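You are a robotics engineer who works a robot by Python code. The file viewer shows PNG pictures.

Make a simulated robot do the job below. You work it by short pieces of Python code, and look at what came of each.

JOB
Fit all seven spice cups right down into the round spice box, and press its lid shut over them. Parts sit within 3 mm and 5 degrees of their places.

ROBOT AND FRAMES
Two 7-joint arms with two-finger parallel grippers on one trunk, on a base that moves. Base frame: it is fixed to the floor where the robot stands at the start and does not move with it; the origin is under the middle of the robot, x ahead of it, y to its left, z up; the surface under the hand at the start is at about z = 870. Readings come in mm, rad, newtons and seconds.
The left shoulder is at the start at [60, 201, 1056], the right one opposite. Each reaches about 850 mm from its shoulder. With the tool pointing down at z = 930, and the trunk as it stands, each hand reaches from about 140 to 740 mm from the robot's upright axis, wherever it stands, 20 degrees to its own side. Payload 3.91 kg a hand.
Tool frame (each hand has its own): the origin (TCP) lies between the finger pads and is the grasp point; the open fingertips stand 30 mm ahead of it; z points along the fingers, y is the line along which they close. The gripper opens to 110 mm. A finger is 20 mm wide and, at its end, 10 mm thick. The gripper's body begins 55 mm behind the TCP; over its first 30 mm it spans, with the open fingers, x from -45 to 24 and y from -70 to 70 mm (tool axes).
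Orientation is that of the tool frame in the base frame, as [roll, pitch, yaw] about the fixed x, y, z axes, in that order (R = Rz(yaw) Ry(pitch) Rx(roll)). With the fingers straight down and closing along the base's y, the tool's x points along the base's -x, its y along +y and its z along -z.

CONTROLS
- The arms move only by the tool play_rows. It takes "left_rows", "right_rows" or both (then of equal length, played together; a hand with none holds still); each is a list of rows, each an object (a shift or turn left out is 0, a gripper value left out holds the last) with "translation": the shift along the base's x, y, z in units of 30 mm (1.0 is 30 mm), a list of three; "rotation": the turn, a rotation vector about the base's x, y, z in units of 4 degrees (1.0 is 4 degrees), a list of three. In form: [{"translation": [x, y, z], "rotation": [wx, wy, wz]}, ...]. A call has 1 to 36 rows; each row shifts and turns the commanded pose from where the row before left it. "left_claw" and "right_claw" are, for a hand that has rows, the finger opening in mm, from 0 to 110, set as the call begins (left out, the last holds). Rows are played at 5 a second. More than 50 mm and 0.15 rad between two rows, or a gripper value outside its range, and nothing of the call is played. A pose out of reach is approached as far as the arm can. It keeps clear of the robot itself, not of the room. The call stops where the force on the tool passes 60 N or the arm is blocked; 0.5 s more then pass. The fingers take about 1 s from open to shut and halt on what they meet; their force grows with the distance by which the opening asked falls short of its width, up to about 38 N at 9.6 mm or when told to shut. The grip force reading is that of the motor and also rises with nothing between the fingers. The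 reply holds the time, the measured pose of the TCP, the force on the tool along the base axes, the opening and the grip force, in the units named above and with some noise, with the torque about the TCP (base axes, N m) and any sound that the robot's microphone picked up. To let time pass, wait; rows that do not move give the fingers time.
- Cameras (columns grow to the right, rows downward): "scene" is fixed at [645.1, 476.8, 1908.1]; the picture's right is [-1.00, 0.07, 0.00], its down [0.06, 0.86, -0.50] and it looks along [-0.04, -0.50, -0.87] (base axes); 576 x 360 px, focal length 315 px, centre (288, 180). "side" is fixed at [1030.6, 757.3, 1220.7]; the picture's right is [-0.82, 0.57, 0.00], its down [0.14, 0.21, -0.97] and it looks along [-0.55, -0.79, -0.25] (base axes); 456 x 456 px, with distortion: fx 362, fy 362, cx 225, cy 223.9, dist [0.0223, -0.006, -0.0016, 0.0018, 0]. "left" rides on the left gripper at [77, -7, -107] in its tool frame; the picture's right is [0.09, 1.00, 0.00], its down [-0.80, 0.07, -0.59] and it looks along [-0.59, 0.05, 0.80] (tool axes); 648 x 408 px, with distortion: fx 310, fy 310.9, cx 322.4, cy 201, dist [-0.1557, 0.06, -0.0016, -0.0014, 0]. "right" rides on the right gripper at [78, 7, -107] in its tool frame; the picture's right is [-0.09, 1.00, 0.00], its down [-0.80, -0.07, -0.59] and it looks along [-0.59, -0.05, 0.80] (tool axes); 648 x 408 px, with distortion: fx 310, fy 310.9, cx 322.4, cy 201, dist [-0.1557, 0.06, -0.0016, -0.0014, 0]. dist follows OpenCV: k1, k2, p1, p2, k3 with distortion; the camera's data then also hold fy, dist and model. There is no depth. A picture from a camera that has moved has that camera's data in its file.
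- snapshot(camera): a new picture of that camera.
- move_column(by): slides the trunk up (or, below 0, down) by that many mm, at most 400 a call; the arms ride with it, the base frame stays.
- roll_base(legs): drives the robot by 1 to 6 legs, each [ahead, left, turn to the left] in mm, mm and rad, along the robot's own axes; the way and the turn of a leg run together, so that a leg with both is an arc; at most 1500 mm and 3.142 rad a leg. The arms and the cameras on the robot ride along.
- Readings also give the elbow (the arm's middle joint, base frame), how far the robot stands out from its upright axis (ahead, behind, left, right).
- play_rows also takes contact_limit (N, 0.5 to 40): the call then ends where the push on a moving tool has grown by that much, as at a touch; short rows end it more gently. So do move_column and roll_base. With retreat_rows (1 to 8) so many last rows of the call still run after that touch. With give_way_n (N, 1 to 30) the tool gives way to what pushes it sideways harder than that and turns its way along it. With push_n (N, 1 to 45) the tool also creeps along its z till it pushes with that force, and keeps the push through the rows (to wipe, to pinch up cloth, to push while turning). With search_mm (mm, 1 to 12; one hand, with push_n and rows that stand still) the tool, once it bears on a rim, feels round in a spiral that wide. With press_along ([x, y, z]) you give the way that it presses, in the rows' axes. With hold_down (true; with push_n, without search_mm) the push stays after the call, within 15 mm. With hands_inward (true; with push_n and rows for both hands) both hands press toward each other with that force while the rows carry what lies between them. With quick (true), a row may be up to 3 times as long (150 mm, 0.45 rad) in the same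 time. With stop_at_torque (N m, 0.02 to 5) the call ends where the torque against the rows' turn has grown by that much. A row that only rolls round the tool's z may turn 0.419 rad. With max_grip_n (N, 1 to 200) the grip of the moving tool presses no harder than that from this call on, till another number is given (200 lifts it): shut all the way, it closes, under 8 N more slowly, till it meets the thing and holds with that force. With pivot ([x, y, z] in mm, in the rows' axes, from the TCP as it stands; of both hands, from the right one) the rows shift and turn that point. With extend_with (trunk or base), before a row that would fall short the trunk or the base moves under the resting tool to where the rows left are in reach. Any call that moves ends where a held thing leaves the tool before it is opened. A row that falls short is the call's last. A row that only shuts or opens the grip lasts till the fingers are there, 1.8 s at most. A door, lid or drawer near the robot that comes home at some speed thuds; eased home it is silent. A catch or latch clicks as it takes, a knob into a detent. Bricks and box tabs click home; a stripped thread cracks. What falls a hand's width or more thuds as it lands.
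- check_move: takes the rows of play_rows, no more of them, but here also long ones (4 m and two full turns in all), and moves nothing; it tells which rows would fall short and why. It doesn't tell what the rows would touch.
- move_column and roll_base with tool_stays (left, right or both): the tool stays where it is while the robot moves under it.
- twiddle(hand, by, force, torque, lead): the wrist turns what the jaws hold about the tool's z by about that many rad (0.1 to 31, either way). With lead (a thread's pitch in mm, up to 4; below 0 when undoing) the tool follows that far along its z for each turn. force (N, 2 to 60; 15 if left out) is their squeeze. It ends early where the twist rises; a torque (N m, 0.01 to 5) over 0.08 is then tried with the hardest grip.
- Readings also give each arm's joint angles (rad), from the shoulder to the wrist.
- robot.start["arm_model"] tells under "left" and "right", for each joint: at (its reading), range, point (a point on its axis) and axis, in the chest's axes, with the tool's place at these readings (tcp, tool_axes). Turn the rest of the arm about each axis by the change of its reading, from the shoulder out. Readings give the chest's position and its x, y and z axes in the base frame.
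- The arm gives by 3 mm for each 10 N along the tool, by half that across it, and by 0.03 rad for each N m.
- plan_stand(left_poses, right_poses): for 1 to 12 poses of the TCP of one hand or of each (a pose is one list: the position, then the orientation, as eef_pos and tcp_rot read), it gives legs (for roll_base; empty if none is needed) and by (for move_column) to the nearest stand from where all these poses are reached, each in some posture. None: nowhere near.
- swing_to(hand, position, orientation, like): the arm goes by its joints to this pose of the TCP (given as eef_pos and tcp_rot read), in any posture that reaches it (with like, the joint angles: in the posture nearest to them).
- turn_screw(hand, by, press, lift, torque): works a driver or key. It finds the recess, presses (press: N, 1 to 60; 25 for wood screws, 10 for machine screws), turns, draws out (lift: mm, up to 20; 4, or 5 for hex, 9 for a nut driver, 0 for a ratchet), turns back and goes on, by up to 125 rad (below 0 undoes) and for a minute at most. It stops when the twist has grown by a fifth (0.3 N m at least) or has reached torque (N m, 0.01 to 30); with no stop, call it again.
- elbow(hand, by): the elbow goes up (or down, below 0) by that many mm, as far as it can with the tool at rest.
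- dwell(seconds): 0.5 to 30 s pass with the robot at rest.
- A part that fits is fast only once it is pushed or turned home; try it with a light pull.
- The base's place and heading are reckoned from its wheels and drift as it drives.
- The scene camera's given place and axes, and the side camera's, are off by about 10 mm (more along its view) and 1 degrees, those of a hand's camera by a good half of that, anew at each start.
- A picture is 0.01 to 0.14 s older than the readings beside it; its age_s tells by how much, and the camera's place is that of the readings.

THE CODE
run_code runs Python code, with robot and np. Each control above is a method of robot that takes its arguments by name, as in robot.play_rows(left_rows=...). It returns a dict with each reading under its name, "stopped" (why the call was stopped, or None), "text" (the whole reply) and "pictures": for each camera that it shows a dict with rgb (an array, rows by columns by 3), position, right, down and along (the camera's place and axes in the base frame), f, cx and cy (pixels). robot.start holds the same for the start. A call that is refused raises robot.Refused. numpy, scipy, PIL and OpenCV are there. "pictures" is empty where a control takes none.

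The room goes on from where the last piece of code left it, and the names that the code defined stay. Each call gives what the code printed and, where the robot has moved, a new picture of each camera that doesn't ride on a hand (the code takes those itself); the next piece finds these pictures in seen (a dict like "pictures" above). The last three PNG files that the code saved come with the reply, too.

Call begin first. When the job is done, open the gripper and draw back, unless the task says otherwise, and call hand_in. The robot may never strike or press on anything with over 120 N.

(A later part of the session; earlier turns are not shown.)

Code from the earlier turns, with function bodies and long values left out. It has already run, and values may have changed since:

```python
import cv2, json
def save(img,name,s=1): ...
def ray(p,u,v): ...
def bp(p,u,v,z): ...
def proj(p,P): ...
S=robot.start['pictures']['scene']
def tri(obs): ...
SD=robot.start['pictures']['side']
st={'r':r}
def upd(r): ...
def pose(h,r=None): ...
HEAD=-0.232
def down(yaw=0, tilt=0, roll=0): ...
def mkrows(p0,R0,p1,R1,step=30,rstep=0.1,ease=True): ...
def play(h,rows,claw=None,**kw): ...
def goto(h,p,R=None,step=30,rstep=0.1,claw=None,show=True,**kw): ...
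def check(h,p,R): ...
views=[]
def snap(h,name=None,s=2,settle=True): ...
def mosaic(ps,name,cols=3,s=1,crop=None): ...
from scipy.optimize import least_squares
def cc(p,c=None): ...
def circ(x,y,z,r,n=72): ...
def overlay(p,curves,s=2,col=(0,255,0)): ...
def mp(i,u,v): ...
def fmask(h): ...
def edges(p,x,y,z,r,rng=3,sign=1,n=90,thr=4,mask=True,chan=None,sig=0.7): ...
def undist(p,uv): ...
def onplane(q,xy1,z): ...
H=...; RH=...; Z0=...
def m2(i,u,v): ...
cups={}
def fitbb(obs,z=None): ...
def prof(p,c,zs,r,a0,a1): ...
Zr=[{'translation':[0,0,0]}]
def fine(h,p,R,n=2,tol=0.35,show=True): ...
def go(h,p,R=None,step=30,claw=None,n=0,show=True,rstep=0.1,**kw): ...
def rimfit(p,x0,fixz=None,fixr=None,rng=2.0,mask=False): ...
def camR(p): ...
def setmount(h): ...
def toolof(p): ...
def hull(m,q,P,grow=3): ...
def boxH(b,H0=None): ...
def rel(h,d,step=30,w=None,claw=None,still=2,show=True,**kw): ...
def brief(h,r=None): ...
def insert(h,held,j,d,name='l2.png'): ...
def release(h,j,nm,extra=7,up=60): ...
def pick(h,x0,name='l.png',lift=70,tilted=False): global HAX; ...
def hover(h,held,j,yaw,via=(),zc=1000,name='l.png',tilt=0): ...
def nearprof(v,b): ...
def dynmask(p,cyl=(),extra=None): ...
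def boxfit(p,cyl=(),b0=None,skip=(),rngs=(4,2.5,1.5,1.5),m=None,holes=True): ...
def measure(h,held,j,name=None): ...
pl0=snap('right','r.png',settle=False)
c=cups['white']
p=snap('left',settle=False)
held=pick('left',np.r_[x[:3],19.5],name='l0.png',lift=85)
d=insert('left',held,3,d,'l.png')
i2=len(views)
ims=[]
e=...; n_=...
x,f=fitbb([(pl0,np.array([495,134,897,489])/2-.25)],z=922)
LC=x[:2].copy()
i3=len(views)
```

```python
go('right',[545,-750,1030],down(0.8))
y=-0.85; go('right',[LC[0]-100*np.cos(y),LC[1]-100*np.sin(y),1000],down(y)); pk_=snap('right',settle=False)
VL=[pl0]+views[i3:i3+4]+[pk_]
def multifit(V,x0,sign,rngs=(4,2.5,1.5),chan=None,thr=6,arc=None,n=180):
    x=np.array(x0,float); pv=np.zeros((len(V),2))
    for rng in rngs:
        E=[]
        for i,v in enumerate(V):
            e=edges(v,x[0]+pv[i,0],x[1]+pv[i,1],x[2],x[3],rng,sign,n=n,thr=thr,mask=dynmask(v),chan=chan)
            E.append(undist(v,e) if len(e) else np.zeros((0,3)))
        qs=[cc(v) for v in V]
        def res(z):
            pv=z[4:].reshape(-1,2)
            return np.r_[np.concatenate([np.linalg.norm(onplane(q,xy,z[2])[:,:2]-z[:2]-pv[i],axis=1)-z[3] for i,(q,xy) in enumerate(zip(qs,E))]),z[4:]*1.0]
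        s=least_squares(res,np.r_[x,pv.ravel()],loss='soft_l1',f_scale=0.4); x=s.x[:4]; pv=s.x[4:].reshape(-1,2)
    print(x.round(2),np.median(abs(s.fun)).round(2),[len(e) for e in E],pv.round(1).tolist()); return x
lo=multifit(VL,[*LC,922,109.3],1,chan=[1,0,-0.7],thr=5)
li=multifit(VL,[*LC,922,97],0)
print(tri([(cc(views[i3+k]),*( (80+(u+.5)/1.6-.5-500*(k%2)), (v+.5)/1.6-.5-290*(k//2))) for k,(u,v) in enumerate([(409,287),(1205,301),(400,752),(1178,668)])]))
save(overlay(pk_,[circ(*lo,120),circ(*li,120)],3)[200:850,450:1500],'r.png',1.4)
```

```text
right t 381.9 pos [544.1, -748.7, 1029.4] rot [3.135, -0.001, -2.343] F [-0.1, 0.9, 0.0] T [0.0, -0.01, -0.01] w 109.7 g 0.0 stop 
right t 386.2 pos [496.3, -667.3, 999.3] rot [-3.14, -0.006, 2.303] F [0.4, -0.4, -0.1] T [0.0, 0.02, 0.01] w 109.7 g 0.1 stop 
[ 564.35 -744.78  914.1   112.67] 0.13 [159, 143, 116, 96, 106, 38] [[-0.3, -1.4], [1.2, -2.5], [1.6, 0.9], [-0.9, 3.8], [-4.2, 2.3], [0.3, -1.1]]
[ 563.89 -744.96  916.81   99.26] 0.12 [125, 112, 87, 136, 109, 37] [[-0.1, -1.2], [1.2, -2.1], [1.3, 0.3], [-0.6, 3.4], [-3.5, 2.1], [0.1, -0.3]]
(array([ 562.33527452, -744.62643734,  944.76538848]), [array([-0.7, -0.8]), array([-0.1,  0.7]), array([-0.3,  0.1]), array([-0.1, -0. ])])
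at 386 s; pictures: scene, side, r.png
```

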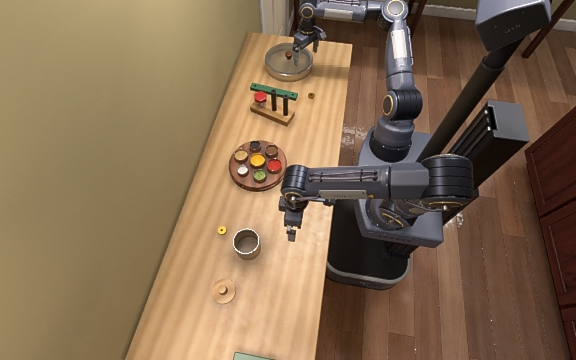

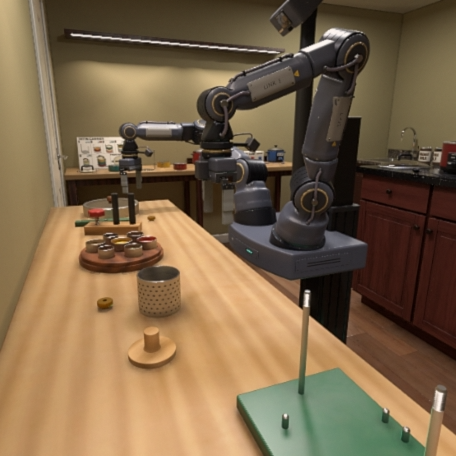

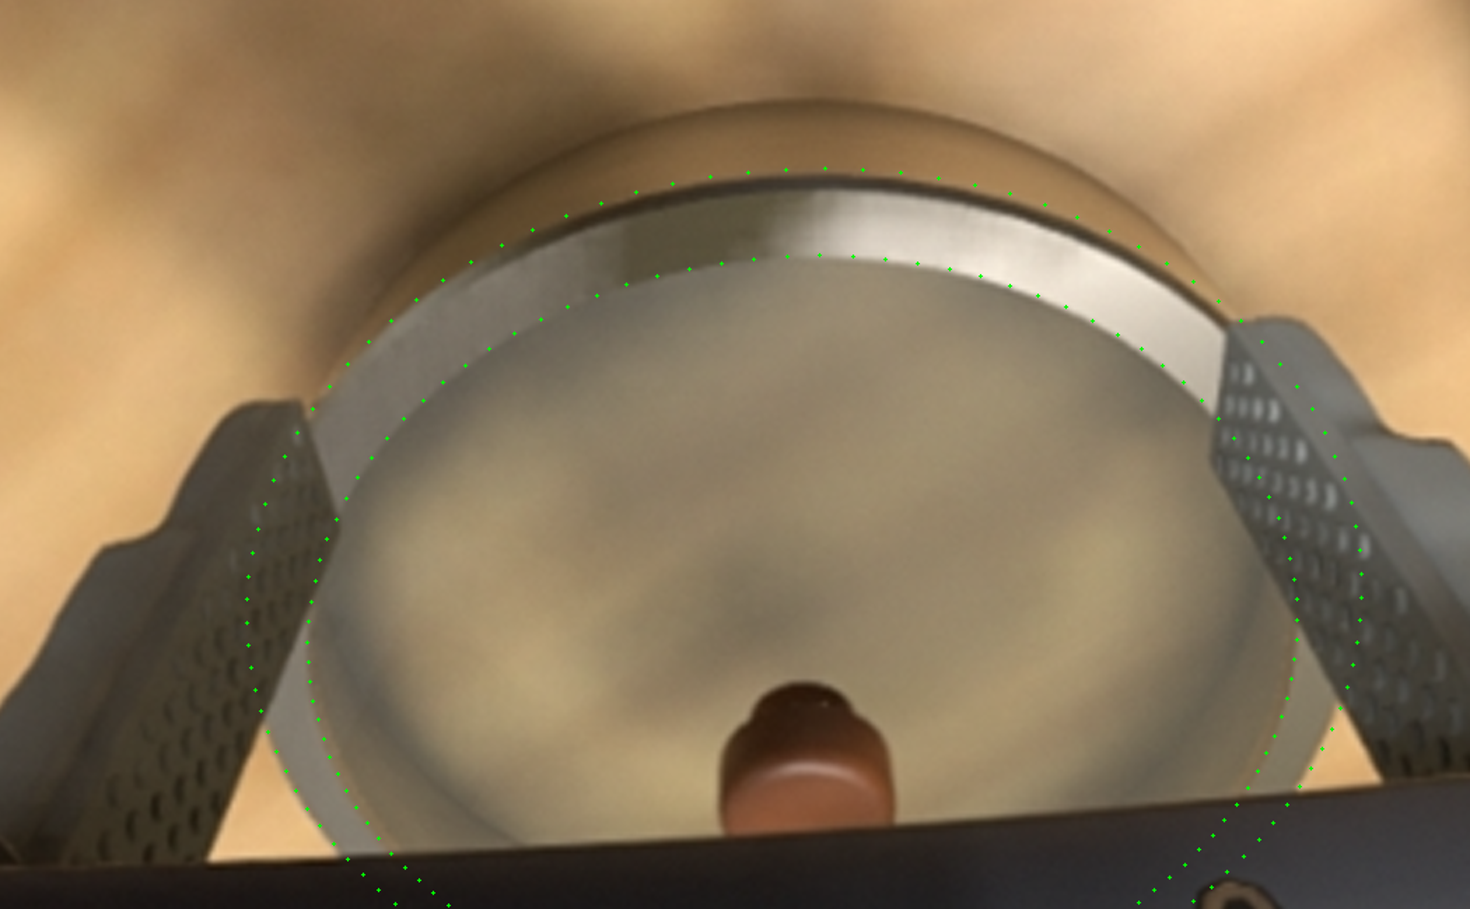

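```python
def multifit(V,x0,sign,rngs=(4,2.5,1.5),chan=None,thr=6,n=180,wp=6):
    x=np.array(x0,float); pv=np.zeros((len(V),2))
    for rng in rngs:
        E=[]
        for i,v in enumerate(V):
            e=edges(v,x[0]+pv[i,0],x[1]+pv[i,1],x[2],x[3],rng,sign,n=n,thr=thr,mask=dynmask(v),chan=chan)
            E.append(undist(v,e) if len(e) else np.zeros((0,3)))
        qs=[cc(v) for v in V]
        def res(z):
            pv=z[4:].reshape(-1,2)
            o=np.concatenate([np.linalg.norm(onplane(q,xy,z[2])[:,:2]-z[:2]-pv[i],axis=1)-z[3] for i,(q,xy) in enumerate(zip(qs,E))])
            return np.r_[np.sign(o)*np.sqrt(2*.16*(np.sqrt(1+o*o/.16)-1)),z[4:]*wp]
        s=least_squares(res,np.r_[x,pv.ravel()]); x=s.x[:4]; pv=s.x[4:].reshape(-1,2)
    print(x.round(2),np.median(abs(s.fun)).round(2),[len(e) for e in E],pv.round(1).tolist()); return x
lo=multifit(VL,[563,-744.5,920,110],1,chan=[1,0,-0.7],thr=5,wp=3)
li=multifit(VL,[563,-744.5,921,97.5],0,wp=3)
q=cc(pk_); c=li[:2]; dcam=np.linalg.norm(q['position'][:2]-c); u_=(c-q['position'][:2])/dcam
def cp(u,v): return 150+(u+.5)/4.2-.5, 200/3+(v+.5)/4.2-.5
def z_at(u,v,r_):
    d=ray(q,*cp(u,v)); t_=(dcam-r_)/(d[:2]@u_); return q['position'][2]+t_*d[2]
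print('knob dia',np.linalg.norm(bp(q,*cp(720,790),940)-bp(q,*cp(895,790),940)),'neck',np.linalg.norm(bp(q,*cp(755,712),924)-bp(q,*cp(852,712),924)))
print('top',z_at(805,762,13),'neck base',z_at(803,682,8.5),'lid bottom',z_at(815,98,109.5), 'lid top',z_at(818,175,109.5))
cands=[v for v in views if v['hand']=='right' and abs(v['tcp'][0]-488)<4 and abs(v['tcp'][2]-965)<3]
v=cands[0]
save(overlay(v,[circ(*c,z,r_,24) for z,r_ in [(947,14),(932,14),(921,8.5)]],6)[1700:2150,0:650],'r.png',1.5)
save(cv2.resize(v['rgb'],None,fx=6,fy=6,interpolation=cv2.INTER_CUBIC)[1700:2150,0:650],'r0.png',1.5)
```

```text
[ 562.53 -744.11  918.83  110.41] 0.29 [159, 143, 110, 96, 106, 36] [[-0.6, -0.4], [1.1, -1.0], [0.6, 0.1], [0.1, 0.4], [-0.8, 0.1], [-0.4, 0.8]]
[ 562.33 -744.22  920.77   97.49] 0.23 [125, 111, 86, 136, 109, 38] [[-0.7, -0.3], [1.1, -0.9], [0.5, -0.4], [0.2, 0.5], [-0.7, 0.2], [-0.4, 0.9]]
knob dia 32.54005085763013 neck 18.722000187040216
top 942.7064793554648 neck base 915.9179594838959 lid bottom 872.329843547674 lid top 913.6428127213716
at 386 s; pictures: r.png, r0.png
```

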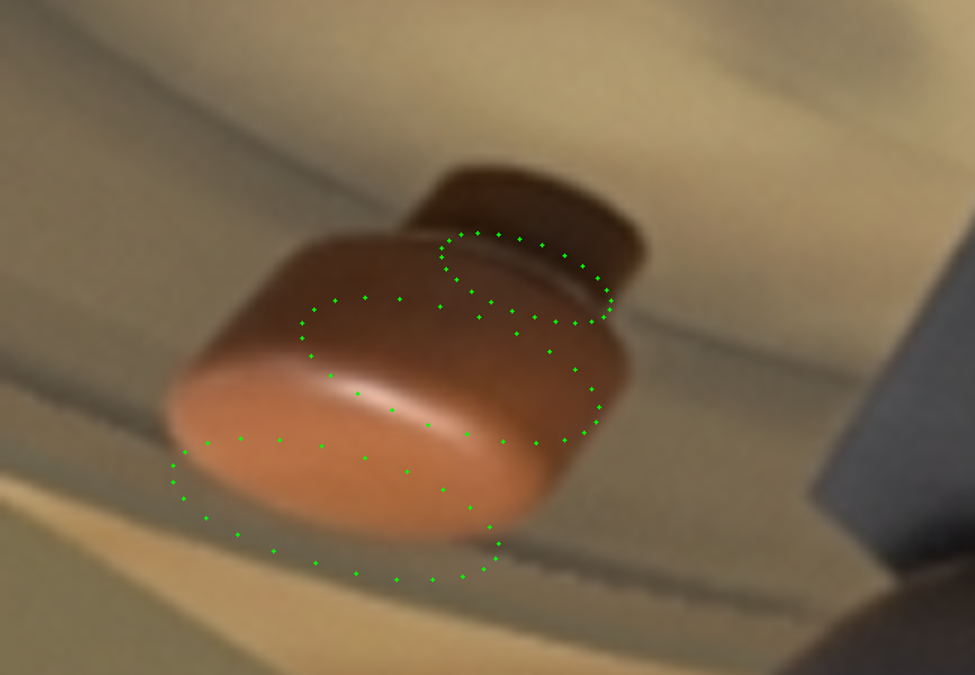

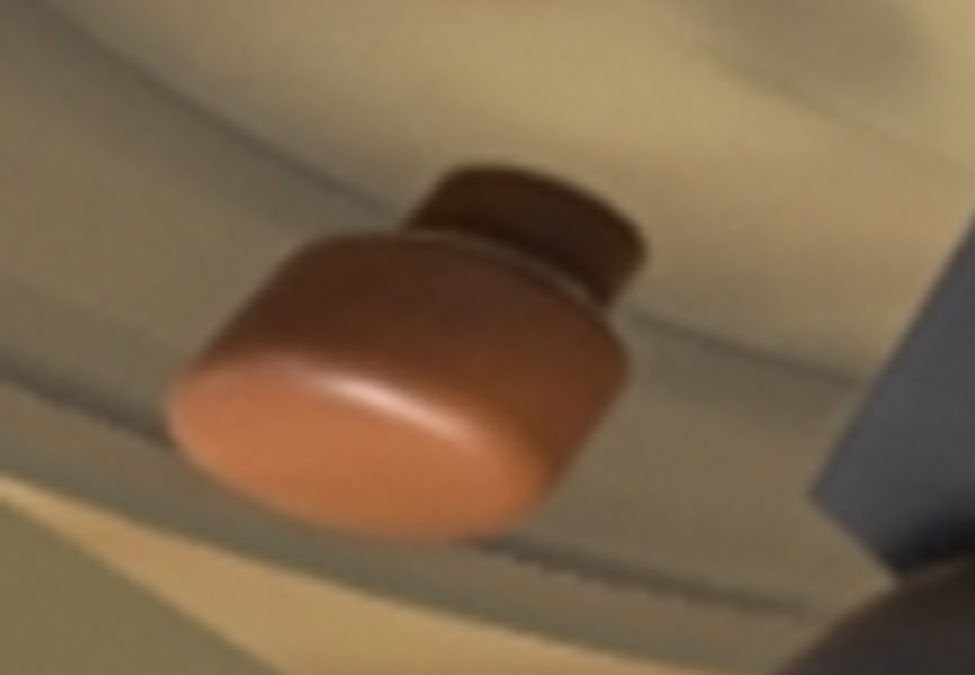

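```python
print(tri([(S,150+494/4-.375,20+287/4-.375),(SD,344/3,582/3)]),tri([(S,150+542/4-.375,20+306/4-.375),(SD,392/3,582/3)]))
LC=li[:2].copy(); RL=down(-0.85)
go('right',[LC[0],LC[1],1000],RL,step=20,claw=56)
def lidfit(p,c0,rngs=(5,2.5,1.5),show=True):
    # c0: centre of ring top (x,y,z of inner edge); circles in the world horizontal plane
    c=np.array(c0,float); q=cc(p); m=dynmask(p)
    for rng in rngs:
        E=[]
        e=edges(p,c[0],c[1],c[2],97.5,rng,0,n=240,thr=6,mask=m); E.append((undist(p,e),97.5,0))
        e=edges(p,c[0],c[1],c[2]-2,110.4,min(rng,3),1,n=240,thr=5,mask=m,chan=[1,0,-0.7])
        if len(e): E.append((undist(p,e),110.4,2))
        res=lambda c:np.concatenate([np.linalg.norm(onplane(q,xy,c[2]-dp)[:,:2]-c[:2],axis=1)-r_ for xy,r_,dp in E])
        s=least_squares(res,c,loss='soft_l1',f_scale=0.3); c=s.x
    if show: print('lid',c.round(2),np.median(abs(s.fun)).round(2),[len(e[0]) for e in E])
    return c
p=snap('right',settle=False); c=lidfit(p,[*LC,920.8]); P0,R=toolof(p); d=c-(P0+R.apply([0,0.4,0])); print(d)
rel('right',[d[0],d[1],0])
rel('right',[0,0,-(d[2]*-1-30.5)],step=6,contact_limit=4)
p=snap('right',settle=False); c=lidfit(p,[*LC,920.8]); P0,R=toolof(p); print(R.inv().apply(c-P0))
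save(overlay(p,[circ(*c,97.5,120),circ(c[0],c[1],c[2]-2,110.4,120),circ(c[0],c[1],c[2]+22,16,30)],2),'r.png')
```

```text
(array([ 640.73432032, -453.97485442, 1006.98945906]), [array([-0.6, -0.3]), array([0.7, 0.2])]) (array([ 595.12896874, -425.5138616 , 1006.59890478]), [array([-0.6, -0.3]), array([0.8, 0.2])])
right t 388.9 pos [560.5, -746.9, 998.2] rot [3.137, 0.001, 2.289] F [0.4, -0.8, -0.5] T [-0.02, -0.05, 0.01] w 65.8 g 0.0 stop 
lid [ 564.84 -744.54  919.83] 0.19 [122, 124]
[  3.84891164   1.28014471 -80.39787515]
right t 390.4 pos [563.8, -743.5, 1000.9] rot [-3.141, 0.003, 2.287] F [0.0, -0.6, 0.2] T [0.02, 0.0, 0.03] w 56.9 g 0.1 stop 
right t 393.4 pos [563.4, -742.0, 951.4] rot [-3.141, 0.003, 2.287] F [0.2, -0.5, -0.2] T [-0.03, 0.0, -0.02] w 56.9 g 0.1 stop 
lid [ 564.21 -744.57  917.78] 0.13 [80, 80]
[ 1.17869728e-02 -1.03877506e-01  3.24213130e+01]
at 393 s; pictures: scene, side, r.png
```

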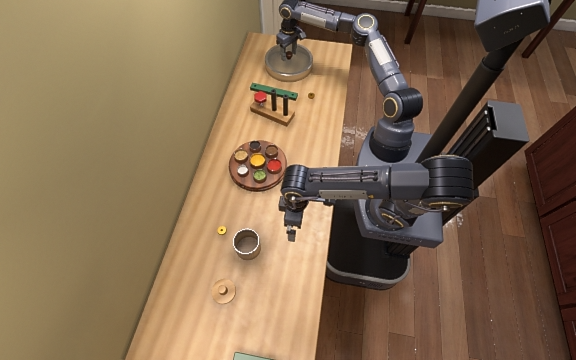

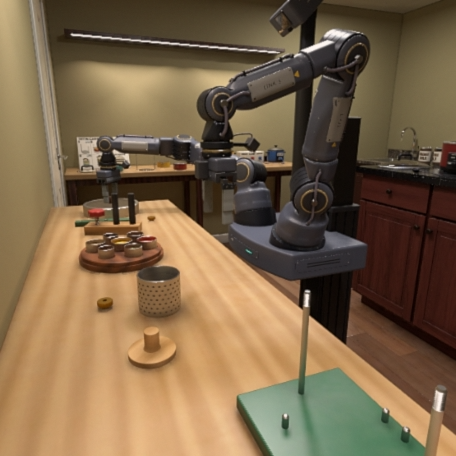

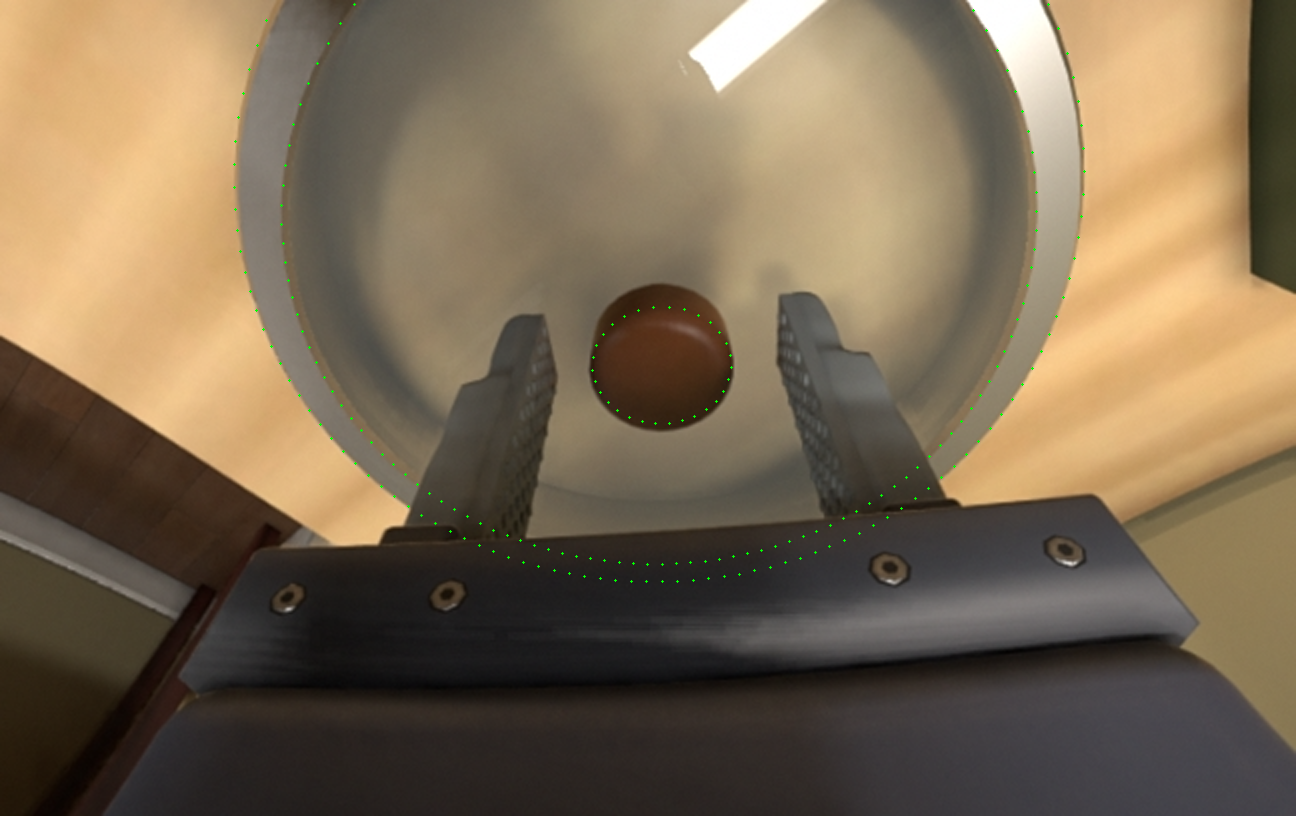

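```python
play('right',Zr*8,claw=0,max_grip_n=35); brief('right')
p=snap('right',settle=False); c=lidfit(p,c); P0,R=toolof(p); LT=R.inv().apply(c-P0); LAX=R.inv().apply([0,0,-1.]); print(LT,LAX)
pg=p
rel('right',[0,0,25],step=6,still=4)
p=snap('right',settle=False); P0,R=toolof(p); c2=lidfit(p,P0+R.apply(LT)); print(R.inv().apply(c2-P0))
save(overlay(p,[circ(*c2,97.5,120),circ(c2[0],c2[1],c2[2]-2,110.4,120)],2),'r.png')
print(check('right',[470,-560,1125],down(-0.6)))
```

```text
right t 395.8 pos [563.1, -742.0, 951.4] rot [-3.139, 0.001, 2.287] F [0.2, -1.6, 0.5] T [-0.06, 0.04, 0.02] w 32.9 g 38.1 stop 
lid [ 564.65 -744.27  917.87] 0.15 [93, 92]
[-0.29986307  0.68520438 32.2958921 ] [-8.72379458e-04  1.24286065e-03  9.99998847e-01]
right t 398.0 pos [565.3, -742.8, 975.9] rot [3.141, -0.002, 2.288] F [-0.8, 0.6, -4.0] T [0.0, -0.01, 0.02] w 32.9 g 37.9 stop 
lid [ 566.65 -744.33  943.89] 0.16 [79, 110]
[-0.33373427  0.83785323 32.38233124]
every row is in reach
at 398 s; pictures: scene, side, r.png
```

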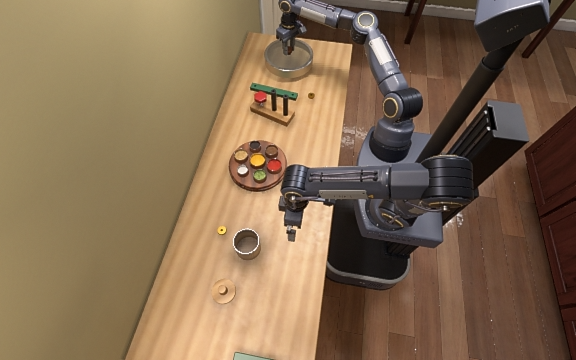

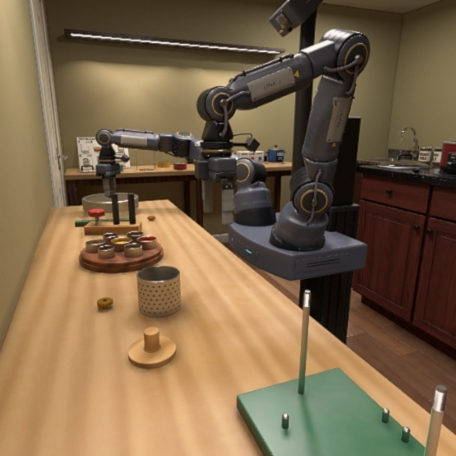

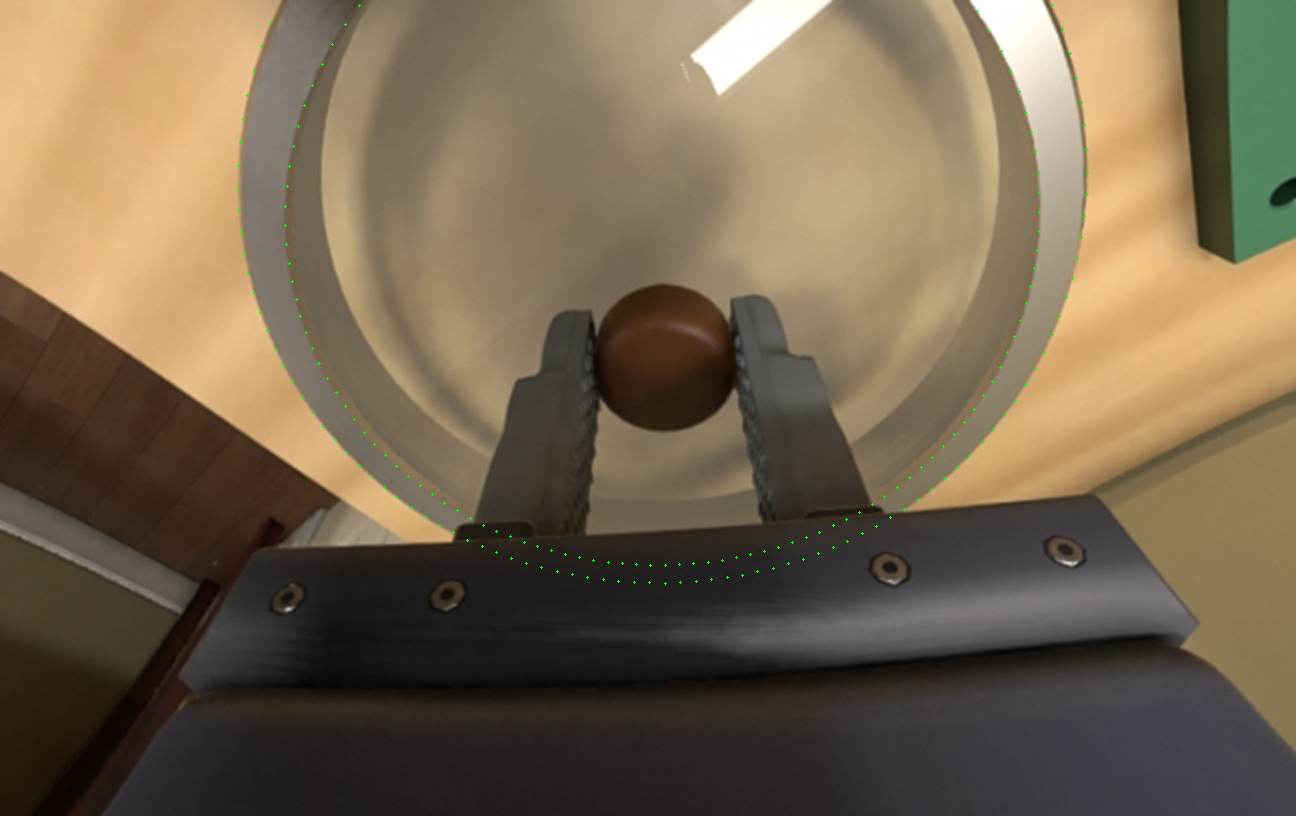

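```python
go('right',[520,-690,1060],down(-0.8),step=18)
go('right',[470,-600,1125],down(-0.6),step=18)
go('right',[540,-300,1125],down(-0.2),step=22)
go('right',[H[0,0],H[0,1],1110],down(0.1),step=20)
go('right',[H[0,0],H[0,1],1025],down(0.1),step=14)
p=snap('right',settle=False); P0,R=toolof(p); c2=lidfit(p,P0+R.apply(LT)); print(R.inv().apply(c2-P0),R.apply(LAX))
save(overlay(p,[circ(*H[0],Z0-2,105.7,120)],2),'r.png')
```

```text
right t 400.3 pos [519.1, -690.9, 1058.0] rot [3.138, 0.003, 2.34] F [-0.2, -0.7, -3.9] T [-0.02, -0.04, 0.0] w 32.9 g 37.9 stop 
right t 402.6 pos [469.4, -598.0, 1127.9] rot [3.14, -0.002, 2.539] F [0.6, -0.3, -3.5] T [0.03, -0.02, 0.01] w 32.9 g 38.0 stop 
right t 406.5 pos [541.2, -301.9, 1123.8] rot [-3.14, 0.003, 2.946] F [0.0, 0.8, -4.5] T [-0.02, -0.02, -0.03] w 32.9 g 38.4 stop 
right t 410.1 pos [717.3, -181.4, 1111.7] rot [-3.138, -0.003, -3.046] F [0.8, 0.4, -4.8] T [-0.01, -0.01, -0.02] w 32.9 g 37.7 stop 
right t 412.4 pos [718.6, -181.3, 1023.2] rot [-3.138, -0.004, -3.04] F [-0.2, 0.8, -4.8] T [-0.01, -0.02, 0.01] w 32.9 g 38.5 stop 
lid [ 718.53 -181.11  992.06] 0.1 [112, 111]
[-0.32778417  0.53606368 32.29799167] [-0.00255972 -0.00286832 -0.99999261]
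at 412 s; pictures: scene, side, r.png
```

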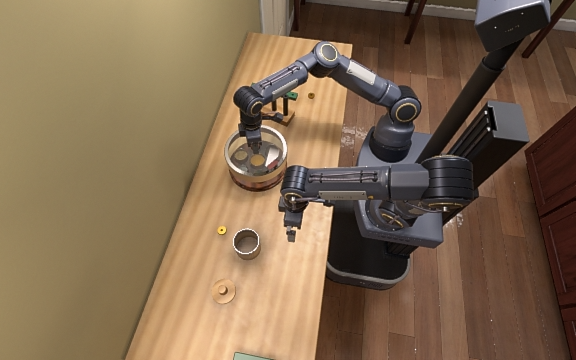

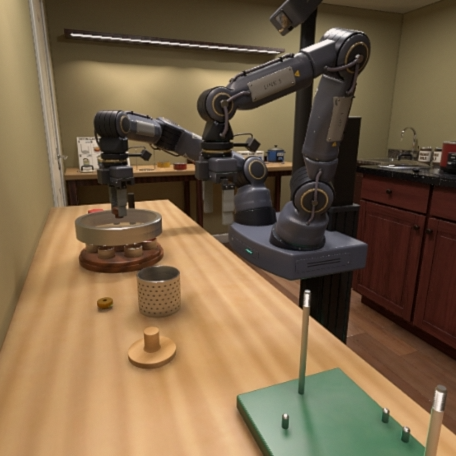

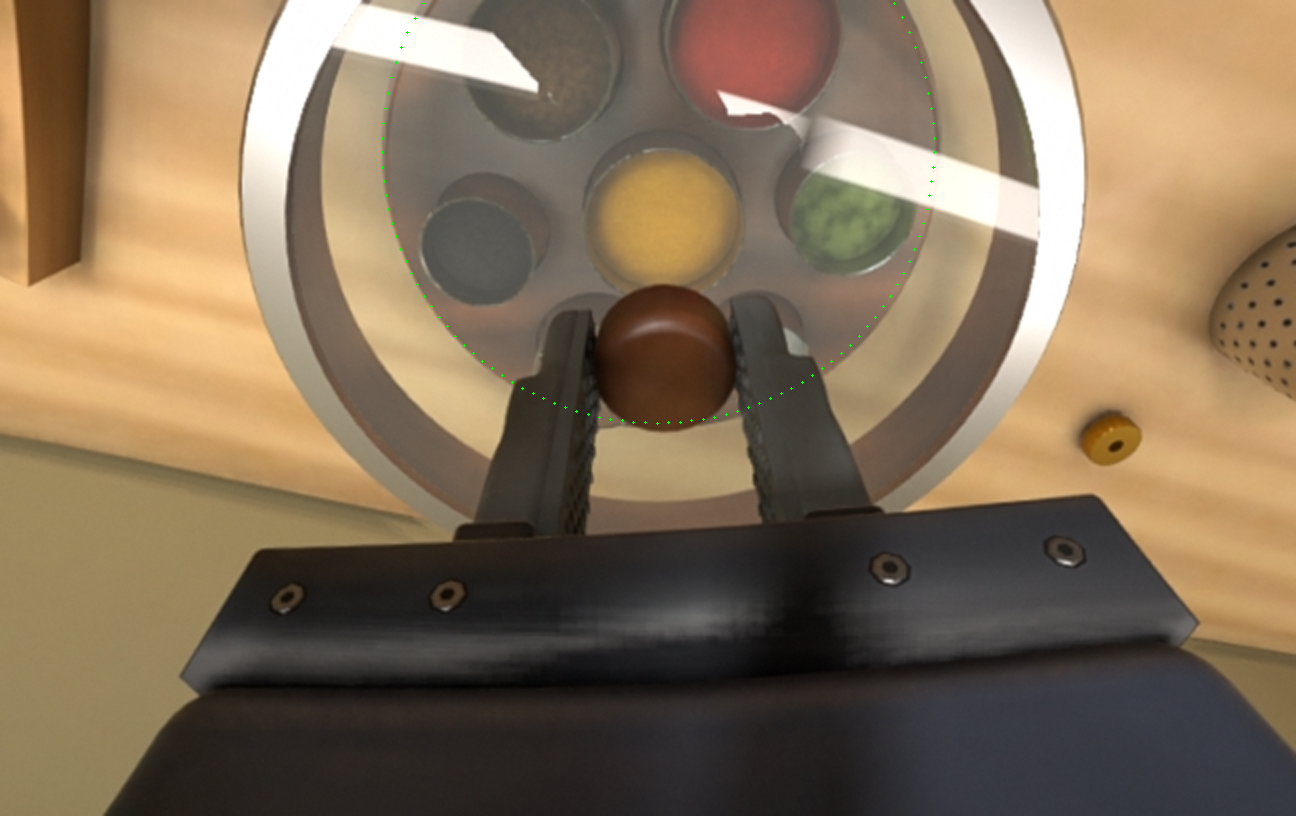

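```python
def lidmeasure(name=None):
    p=snap('right',settle=False); P0,R=toolof(p); q=cc(p)
    c=P0+R.apply(LT); cb=P0+R.apply(LT+LAX*41.5)
    m=dynmask(p,[(*(c[:2]),c[2]+27,17,27)])
    x=np.r_[cb[:2],106.8]
    for rng in (4,2,1.5):
        e=edges(p,x[0],x[1],cb[2],x[2],rng,-1,n=240,thr=4,mask=m); X=onplane(q,undist(p,e),cb[2])[:,:2]
        s=least_squares(lambda x:np.linalg.norm(X-x[:2],axis=1)-x[2],x,loss='soft_l1',f_scale=0.3); x=s.x
    m2_=np.zeros_like(m); cv2.fillPoly(m2_,[np.round(proj(q,circ(x[0],x[1],cb[2],x[2]-1.5,90))).astype(np.int32)],1)
    b,e_,n_=boxfit(p,m=m*m2_,rngs=(4,2.5,1.5,1.5),holes=False); Hh=boxH(b)
    print('lid bottom',x.round(2),round(cb[2],1),'(by top ring',cb[:2].round(2),') box',b.round(2),round(e_,2),n_,'move',(Hh[0]-x[:2]).round(2),(Hh[0]-cb[:2]).round(2),'dz',round(Z0+b[2]-cb[2],1),'axis',R.apply(LAX).round(4))
    if name: save(overlay(p,[circ(x[0],x[1],cb[2],x[2],120),circ(*Hh[0],Z0+b[2]-2,105.7,120)],3)[0:850,400:1600],name,1.2)
    return np.r_[Hh[0]-x[:2],Z0+b[2]-cb[2]]
d=lidmeasure(); print(boxfit.info)
rel('right',[d[0],d[1],-14],step=5,contact_limit=4)
d=lidmeasure('r.png'); print(boxfit.info)
```

```text
lid bottom [ 718.71 -181.21  107.  ] 950.6 (by top ring [ 718.38 -181.08] ) box [2.44 1.93 1.39 0.  ] 0.29 43 move [1.22 1.88] [1.54 1.75] dz -46.4 axis [-0.0026 -0.0029 -1.    ]
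[(0, 11.8, 20, 0.12), (0, 2.0, 21, -0.02)]
right t 414.0 pos [719.7, -180.5, 1009.6] rot [-3.138, -0.004, -3.038] F [0.0, -0.1, -3.6] T [-0.01, -0.01, 0.01] w 32.9 g 38.3 stop 
lid bottom [ 718.78 -180.27  106.99] 935.9 (by top ring [ 718.48 -180.15] ) box [0.91 0.11 2.2  0.  ] 0.08 62 move [-0.39 -0.88] [-0.09 -1.  ] dz -30.9 axis [-0.0031 -0.0026 -1.    ]
[(0, 11.8, 10, 0.05), (0, 2.0, 50, -0.01)]
at 414 s; pictures: scene, side, r.png
```

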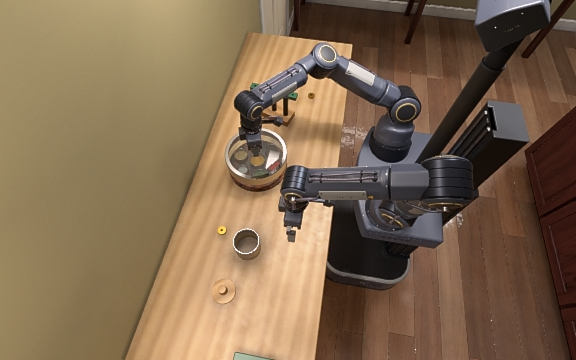

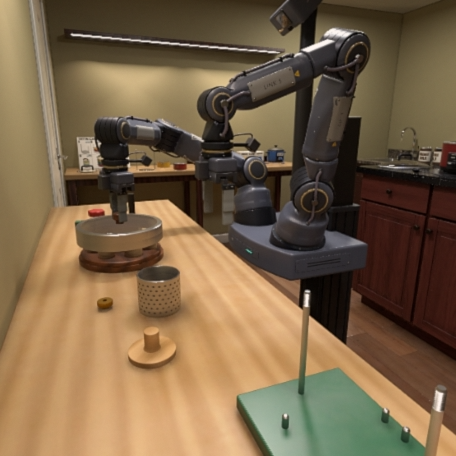

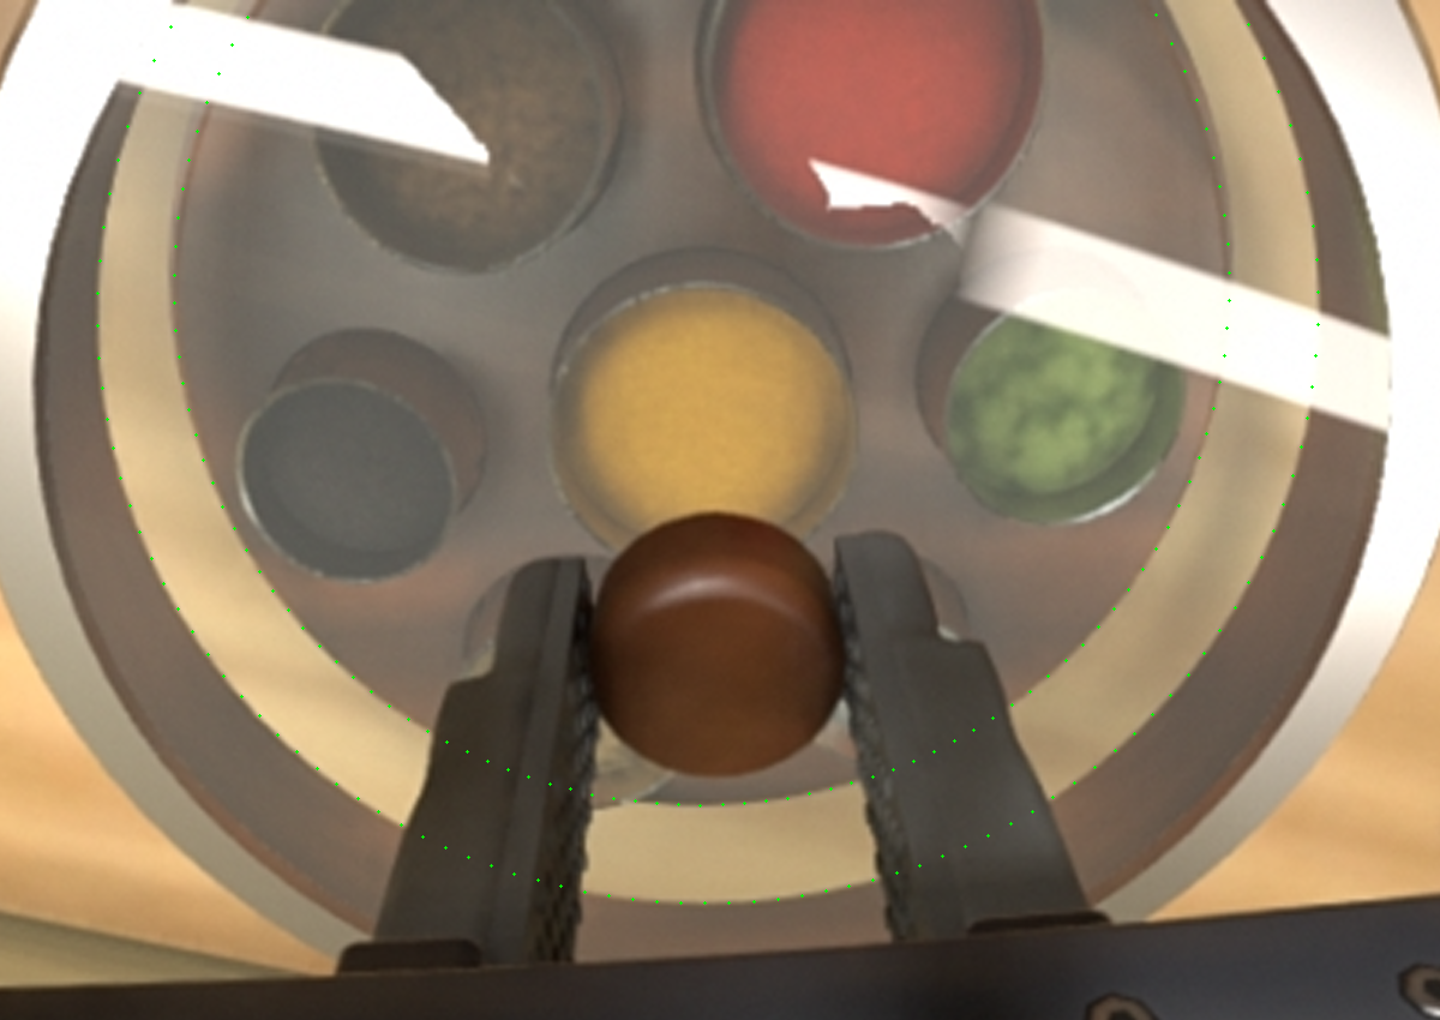

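```python
rel('right',[d[0]*.8,d[1]*.8,-14],step=3,contact_limit=4)
d=lidmeasure()
if not st['r']['stopped']:
    rel('right',[d[0]*.8,d[1]*.8,d[2]+7],step=2.5,contact_limit=4)
    d=lidmeasure('r.png'); print(boxfit.info)
```

```text
right t 416.0 pos [717.9, -179.8, 996.1] rot [-3.138, -0.004, -3.038] F [-0.4, -0.1, -4.1] T [0.01, 0.02, 0.02] w 32.9 g 38.0 stop 
lid bottom [ 718.47 -180.22  107.  ] 922.7 (by top ring [ 718.08 -180.01] ) box [0.93 0.39 2.07 0.  ] 0.09 67 move [-0.06 -0.65] [ 0.33 -0.86] dz -17.9 axis [-0.0021 -0.0041 -1.    ]
right t 418.0 pos [719.7, -180.3, 984.3] rot [-3.138, -0.004, -3.04] F [0.6, -0.2, -4.8] T [-0.01, 0.0, 0.0] w 32.9 g 37.8 stop 
lid bottom [ 718.41 -179.05  106.98] 910.2 (by top ring [ 718.09 -178.88] ) box [0.27 2.57 0.7  0.  ] 0.06 67 move [-0.66  0.36] [-0.34  0.19] dz -6.7 axis [-0.0031 -0.0034 -1.    ]
[(0, 11.8, 4, 0.17), (0, 2.0, 61, -0.0)]
at 418 s; pictures: scene, side, r.png
```

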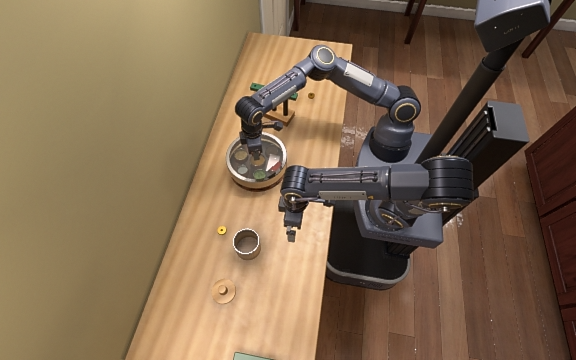

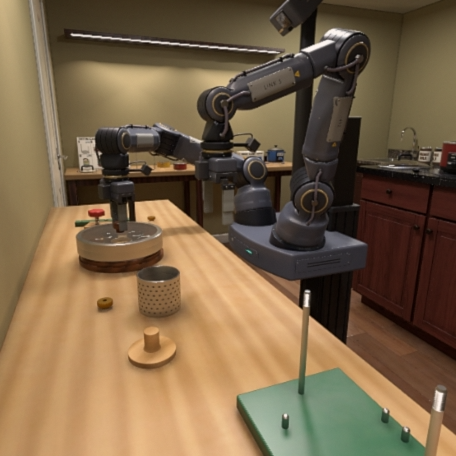

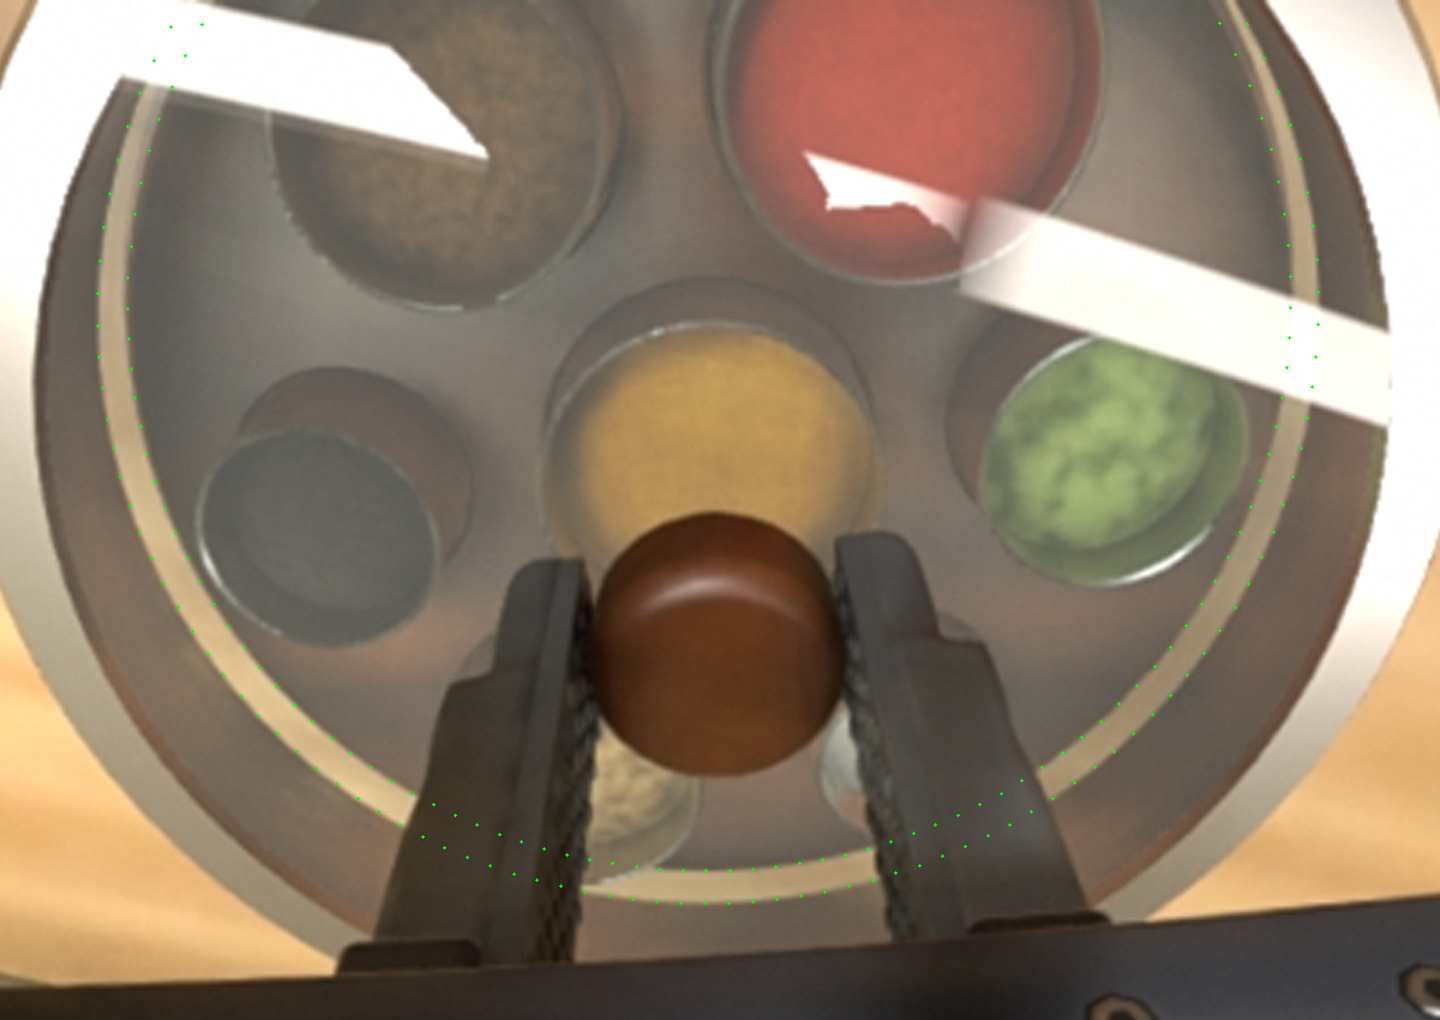

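```python
rel('right',[-0.4,0.2,0],show=False)
r=rel('right',[0,0,-24],step=1.2,contact_limit=6)
print(r['text'])
upd(robot.dwell(seconds=0.6)); brief('right')
p=snap('right',settle=False); P0,R=toolof(p); c2=lidfit(p,P0+R.apply(LT)); print(R.inv().apply(c2-P0),R.apply(LAX))
save(p['rgb'],'r.png',2)
```

```text
right t 423.4 pos [718.2, -179.3, 965.8] rot [-3.14, -0.004, -3.04] F [-0.2, -0.8, -4.8] T [0.03, -0.03, 0.01] w 32.9 g 37.8 stop stopped in row 20 (right hand): the force on the tool changed by as much as was asked; the
t: 423.4
left_eef_pos: [600.9, 120.0, 1060.3]
left_tcp_rot: [-3.139, -0.005, 2.909]
left_contact_force: [0.4, 0.6, 0.4]
left_torque: [0.01, -0.05, -0.02]
left_width: 110.1
left_gripper_force: 0.0
left_joint angles: [-0.424, 0.061, -0.52, 1.866, -0.339, 1.211, 0.028]
left_elbow: [316.3, 194.9, 1378.6]
right_eef_pos: [718.2, -179.3, 965.8]
right_tcp_rot: [-3.14, -0.004, -3.04]
right_contact_force: [-0.2, -0.8, -4.8]
right_torque: [0.03, -0.03, 0.01]
right_width: 32.9
right_gripper_force: 37.8
right_joint angles: [-0.08, 1.211, 0.963, 1.059, -1.143, 1.559, 0.621]
right_elbow: [484.2, -386.9, 1177.2]
right joints allow a turn about the tool's z of: [2.443, -3.665]
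trunk travel left (down, up): [-502.0, 88.0]
robot x, y, heading: [169.2, -83.8, -0.232]
stands out: [609.0, 287.0, 372.0, 293.0]
chest position: [169.8, -86.2, 1056.5]
chest axes: [[0.9725, -0.2327, -0.0022], [0.2327, 0.9725, -0.0007], [0.0023, 0.0001, 1.0]]
stopped in row 20 (right hand): the force on the tool changed by as much as was asked; the commanded pose now lies on the row's line, as far along as the tool got
right t 424.0 pos [718.1, -179.2, 965.8] rot [-3.14, -0.004, -3.04] F [1.1, -0.7, -3.6] T [0.04, -0.01, -0.04] w 32.9 g 38.1 stop 
lid [ 718.51 -179.64  934.35] 0.11 [117, 109]
[-0.51811765  0.63944171 32.26848527] [-0.00185022 -0.0017097  -0.99999683]
at 424 s; pictures: scene, side, r.png
```

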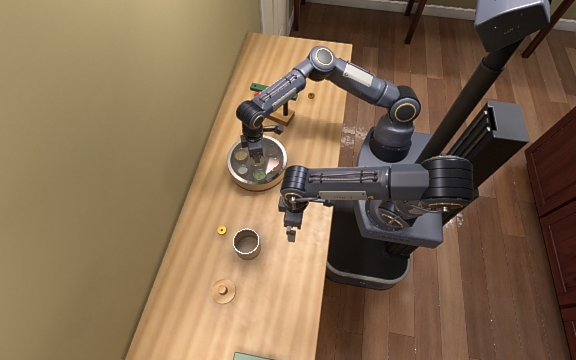

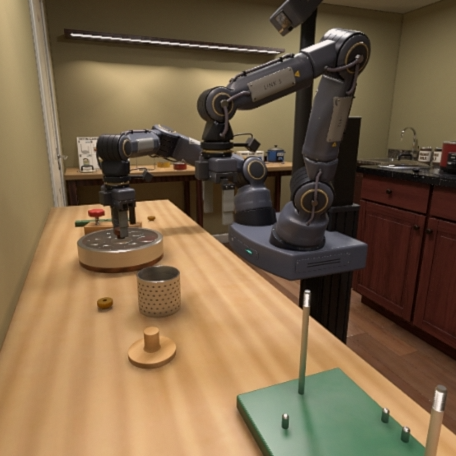

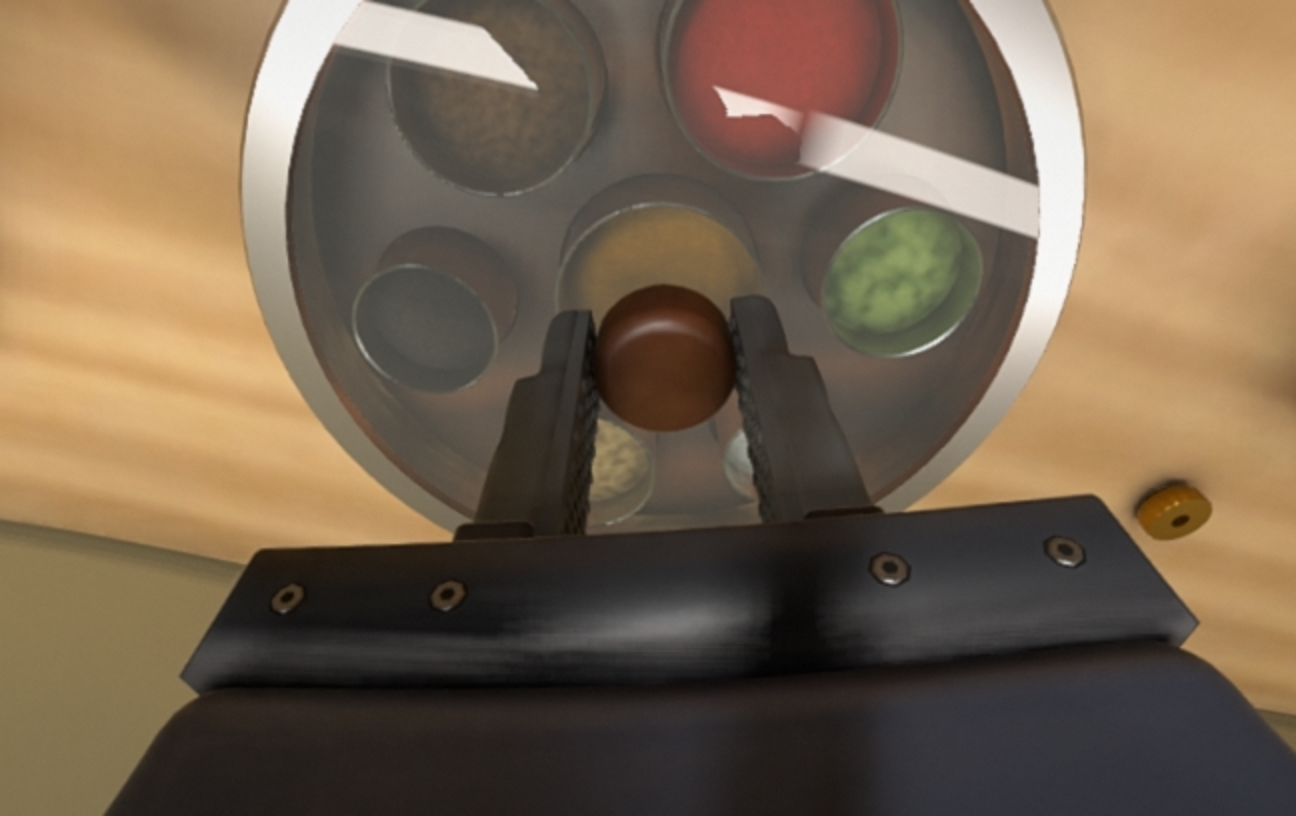

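```python
r=upd(robot.play_rows(right_rows=Zr*15,push_n=22)); brief('right')
p=snap('right',settle=False); P0,R=toolof(p); c2=lidfit(p,P0+R.apply(LT)); print(R.inv().apply(c2-P0),R.apply(LAX))
print([l for l in r['text'].split('\n') if not l.startswith(('left_','right_'))])
save(p['rgb'],'r.png',2)
```

```text
right t 427.2 pos [718.6, -180.5, 965.8] rot [-3.14, -0.002, -3.04] F [-2.6, -3.3, 18.4] T [-0.1, 0.09, -0.03] w 32.9 g 38.1 stop 
    ['heard: snap']
lid [ 718.3  -181.15  934.18] 0.1 [111, 109]
[-0.60693151  0.61568059 32.3414039 ] [-4.60426057e-04 -1.62943528e-03 -9.99998566e-01]
['t: 427.2', "right joints allow a turn about the tool's z of: [2.443, -3.665]", 'trunk travel left (down, up): [-502.0, 88.0]', 'robot x, y, heading: [169.2, -83.8, -0.232]', 'stands out: [609.0, 287.0, 372.0, 293.0]', 'chest position: [169.3, -86.1, 1056.4]', 'chest axes: [[0.9725, -0.2328, -0.0008], [0.2328, 0.9725, -0.0003], [0.0008, 0.0001, 1.0]]', 'heard: snap']
at 427 s; pictures: scene, side, r.png
```

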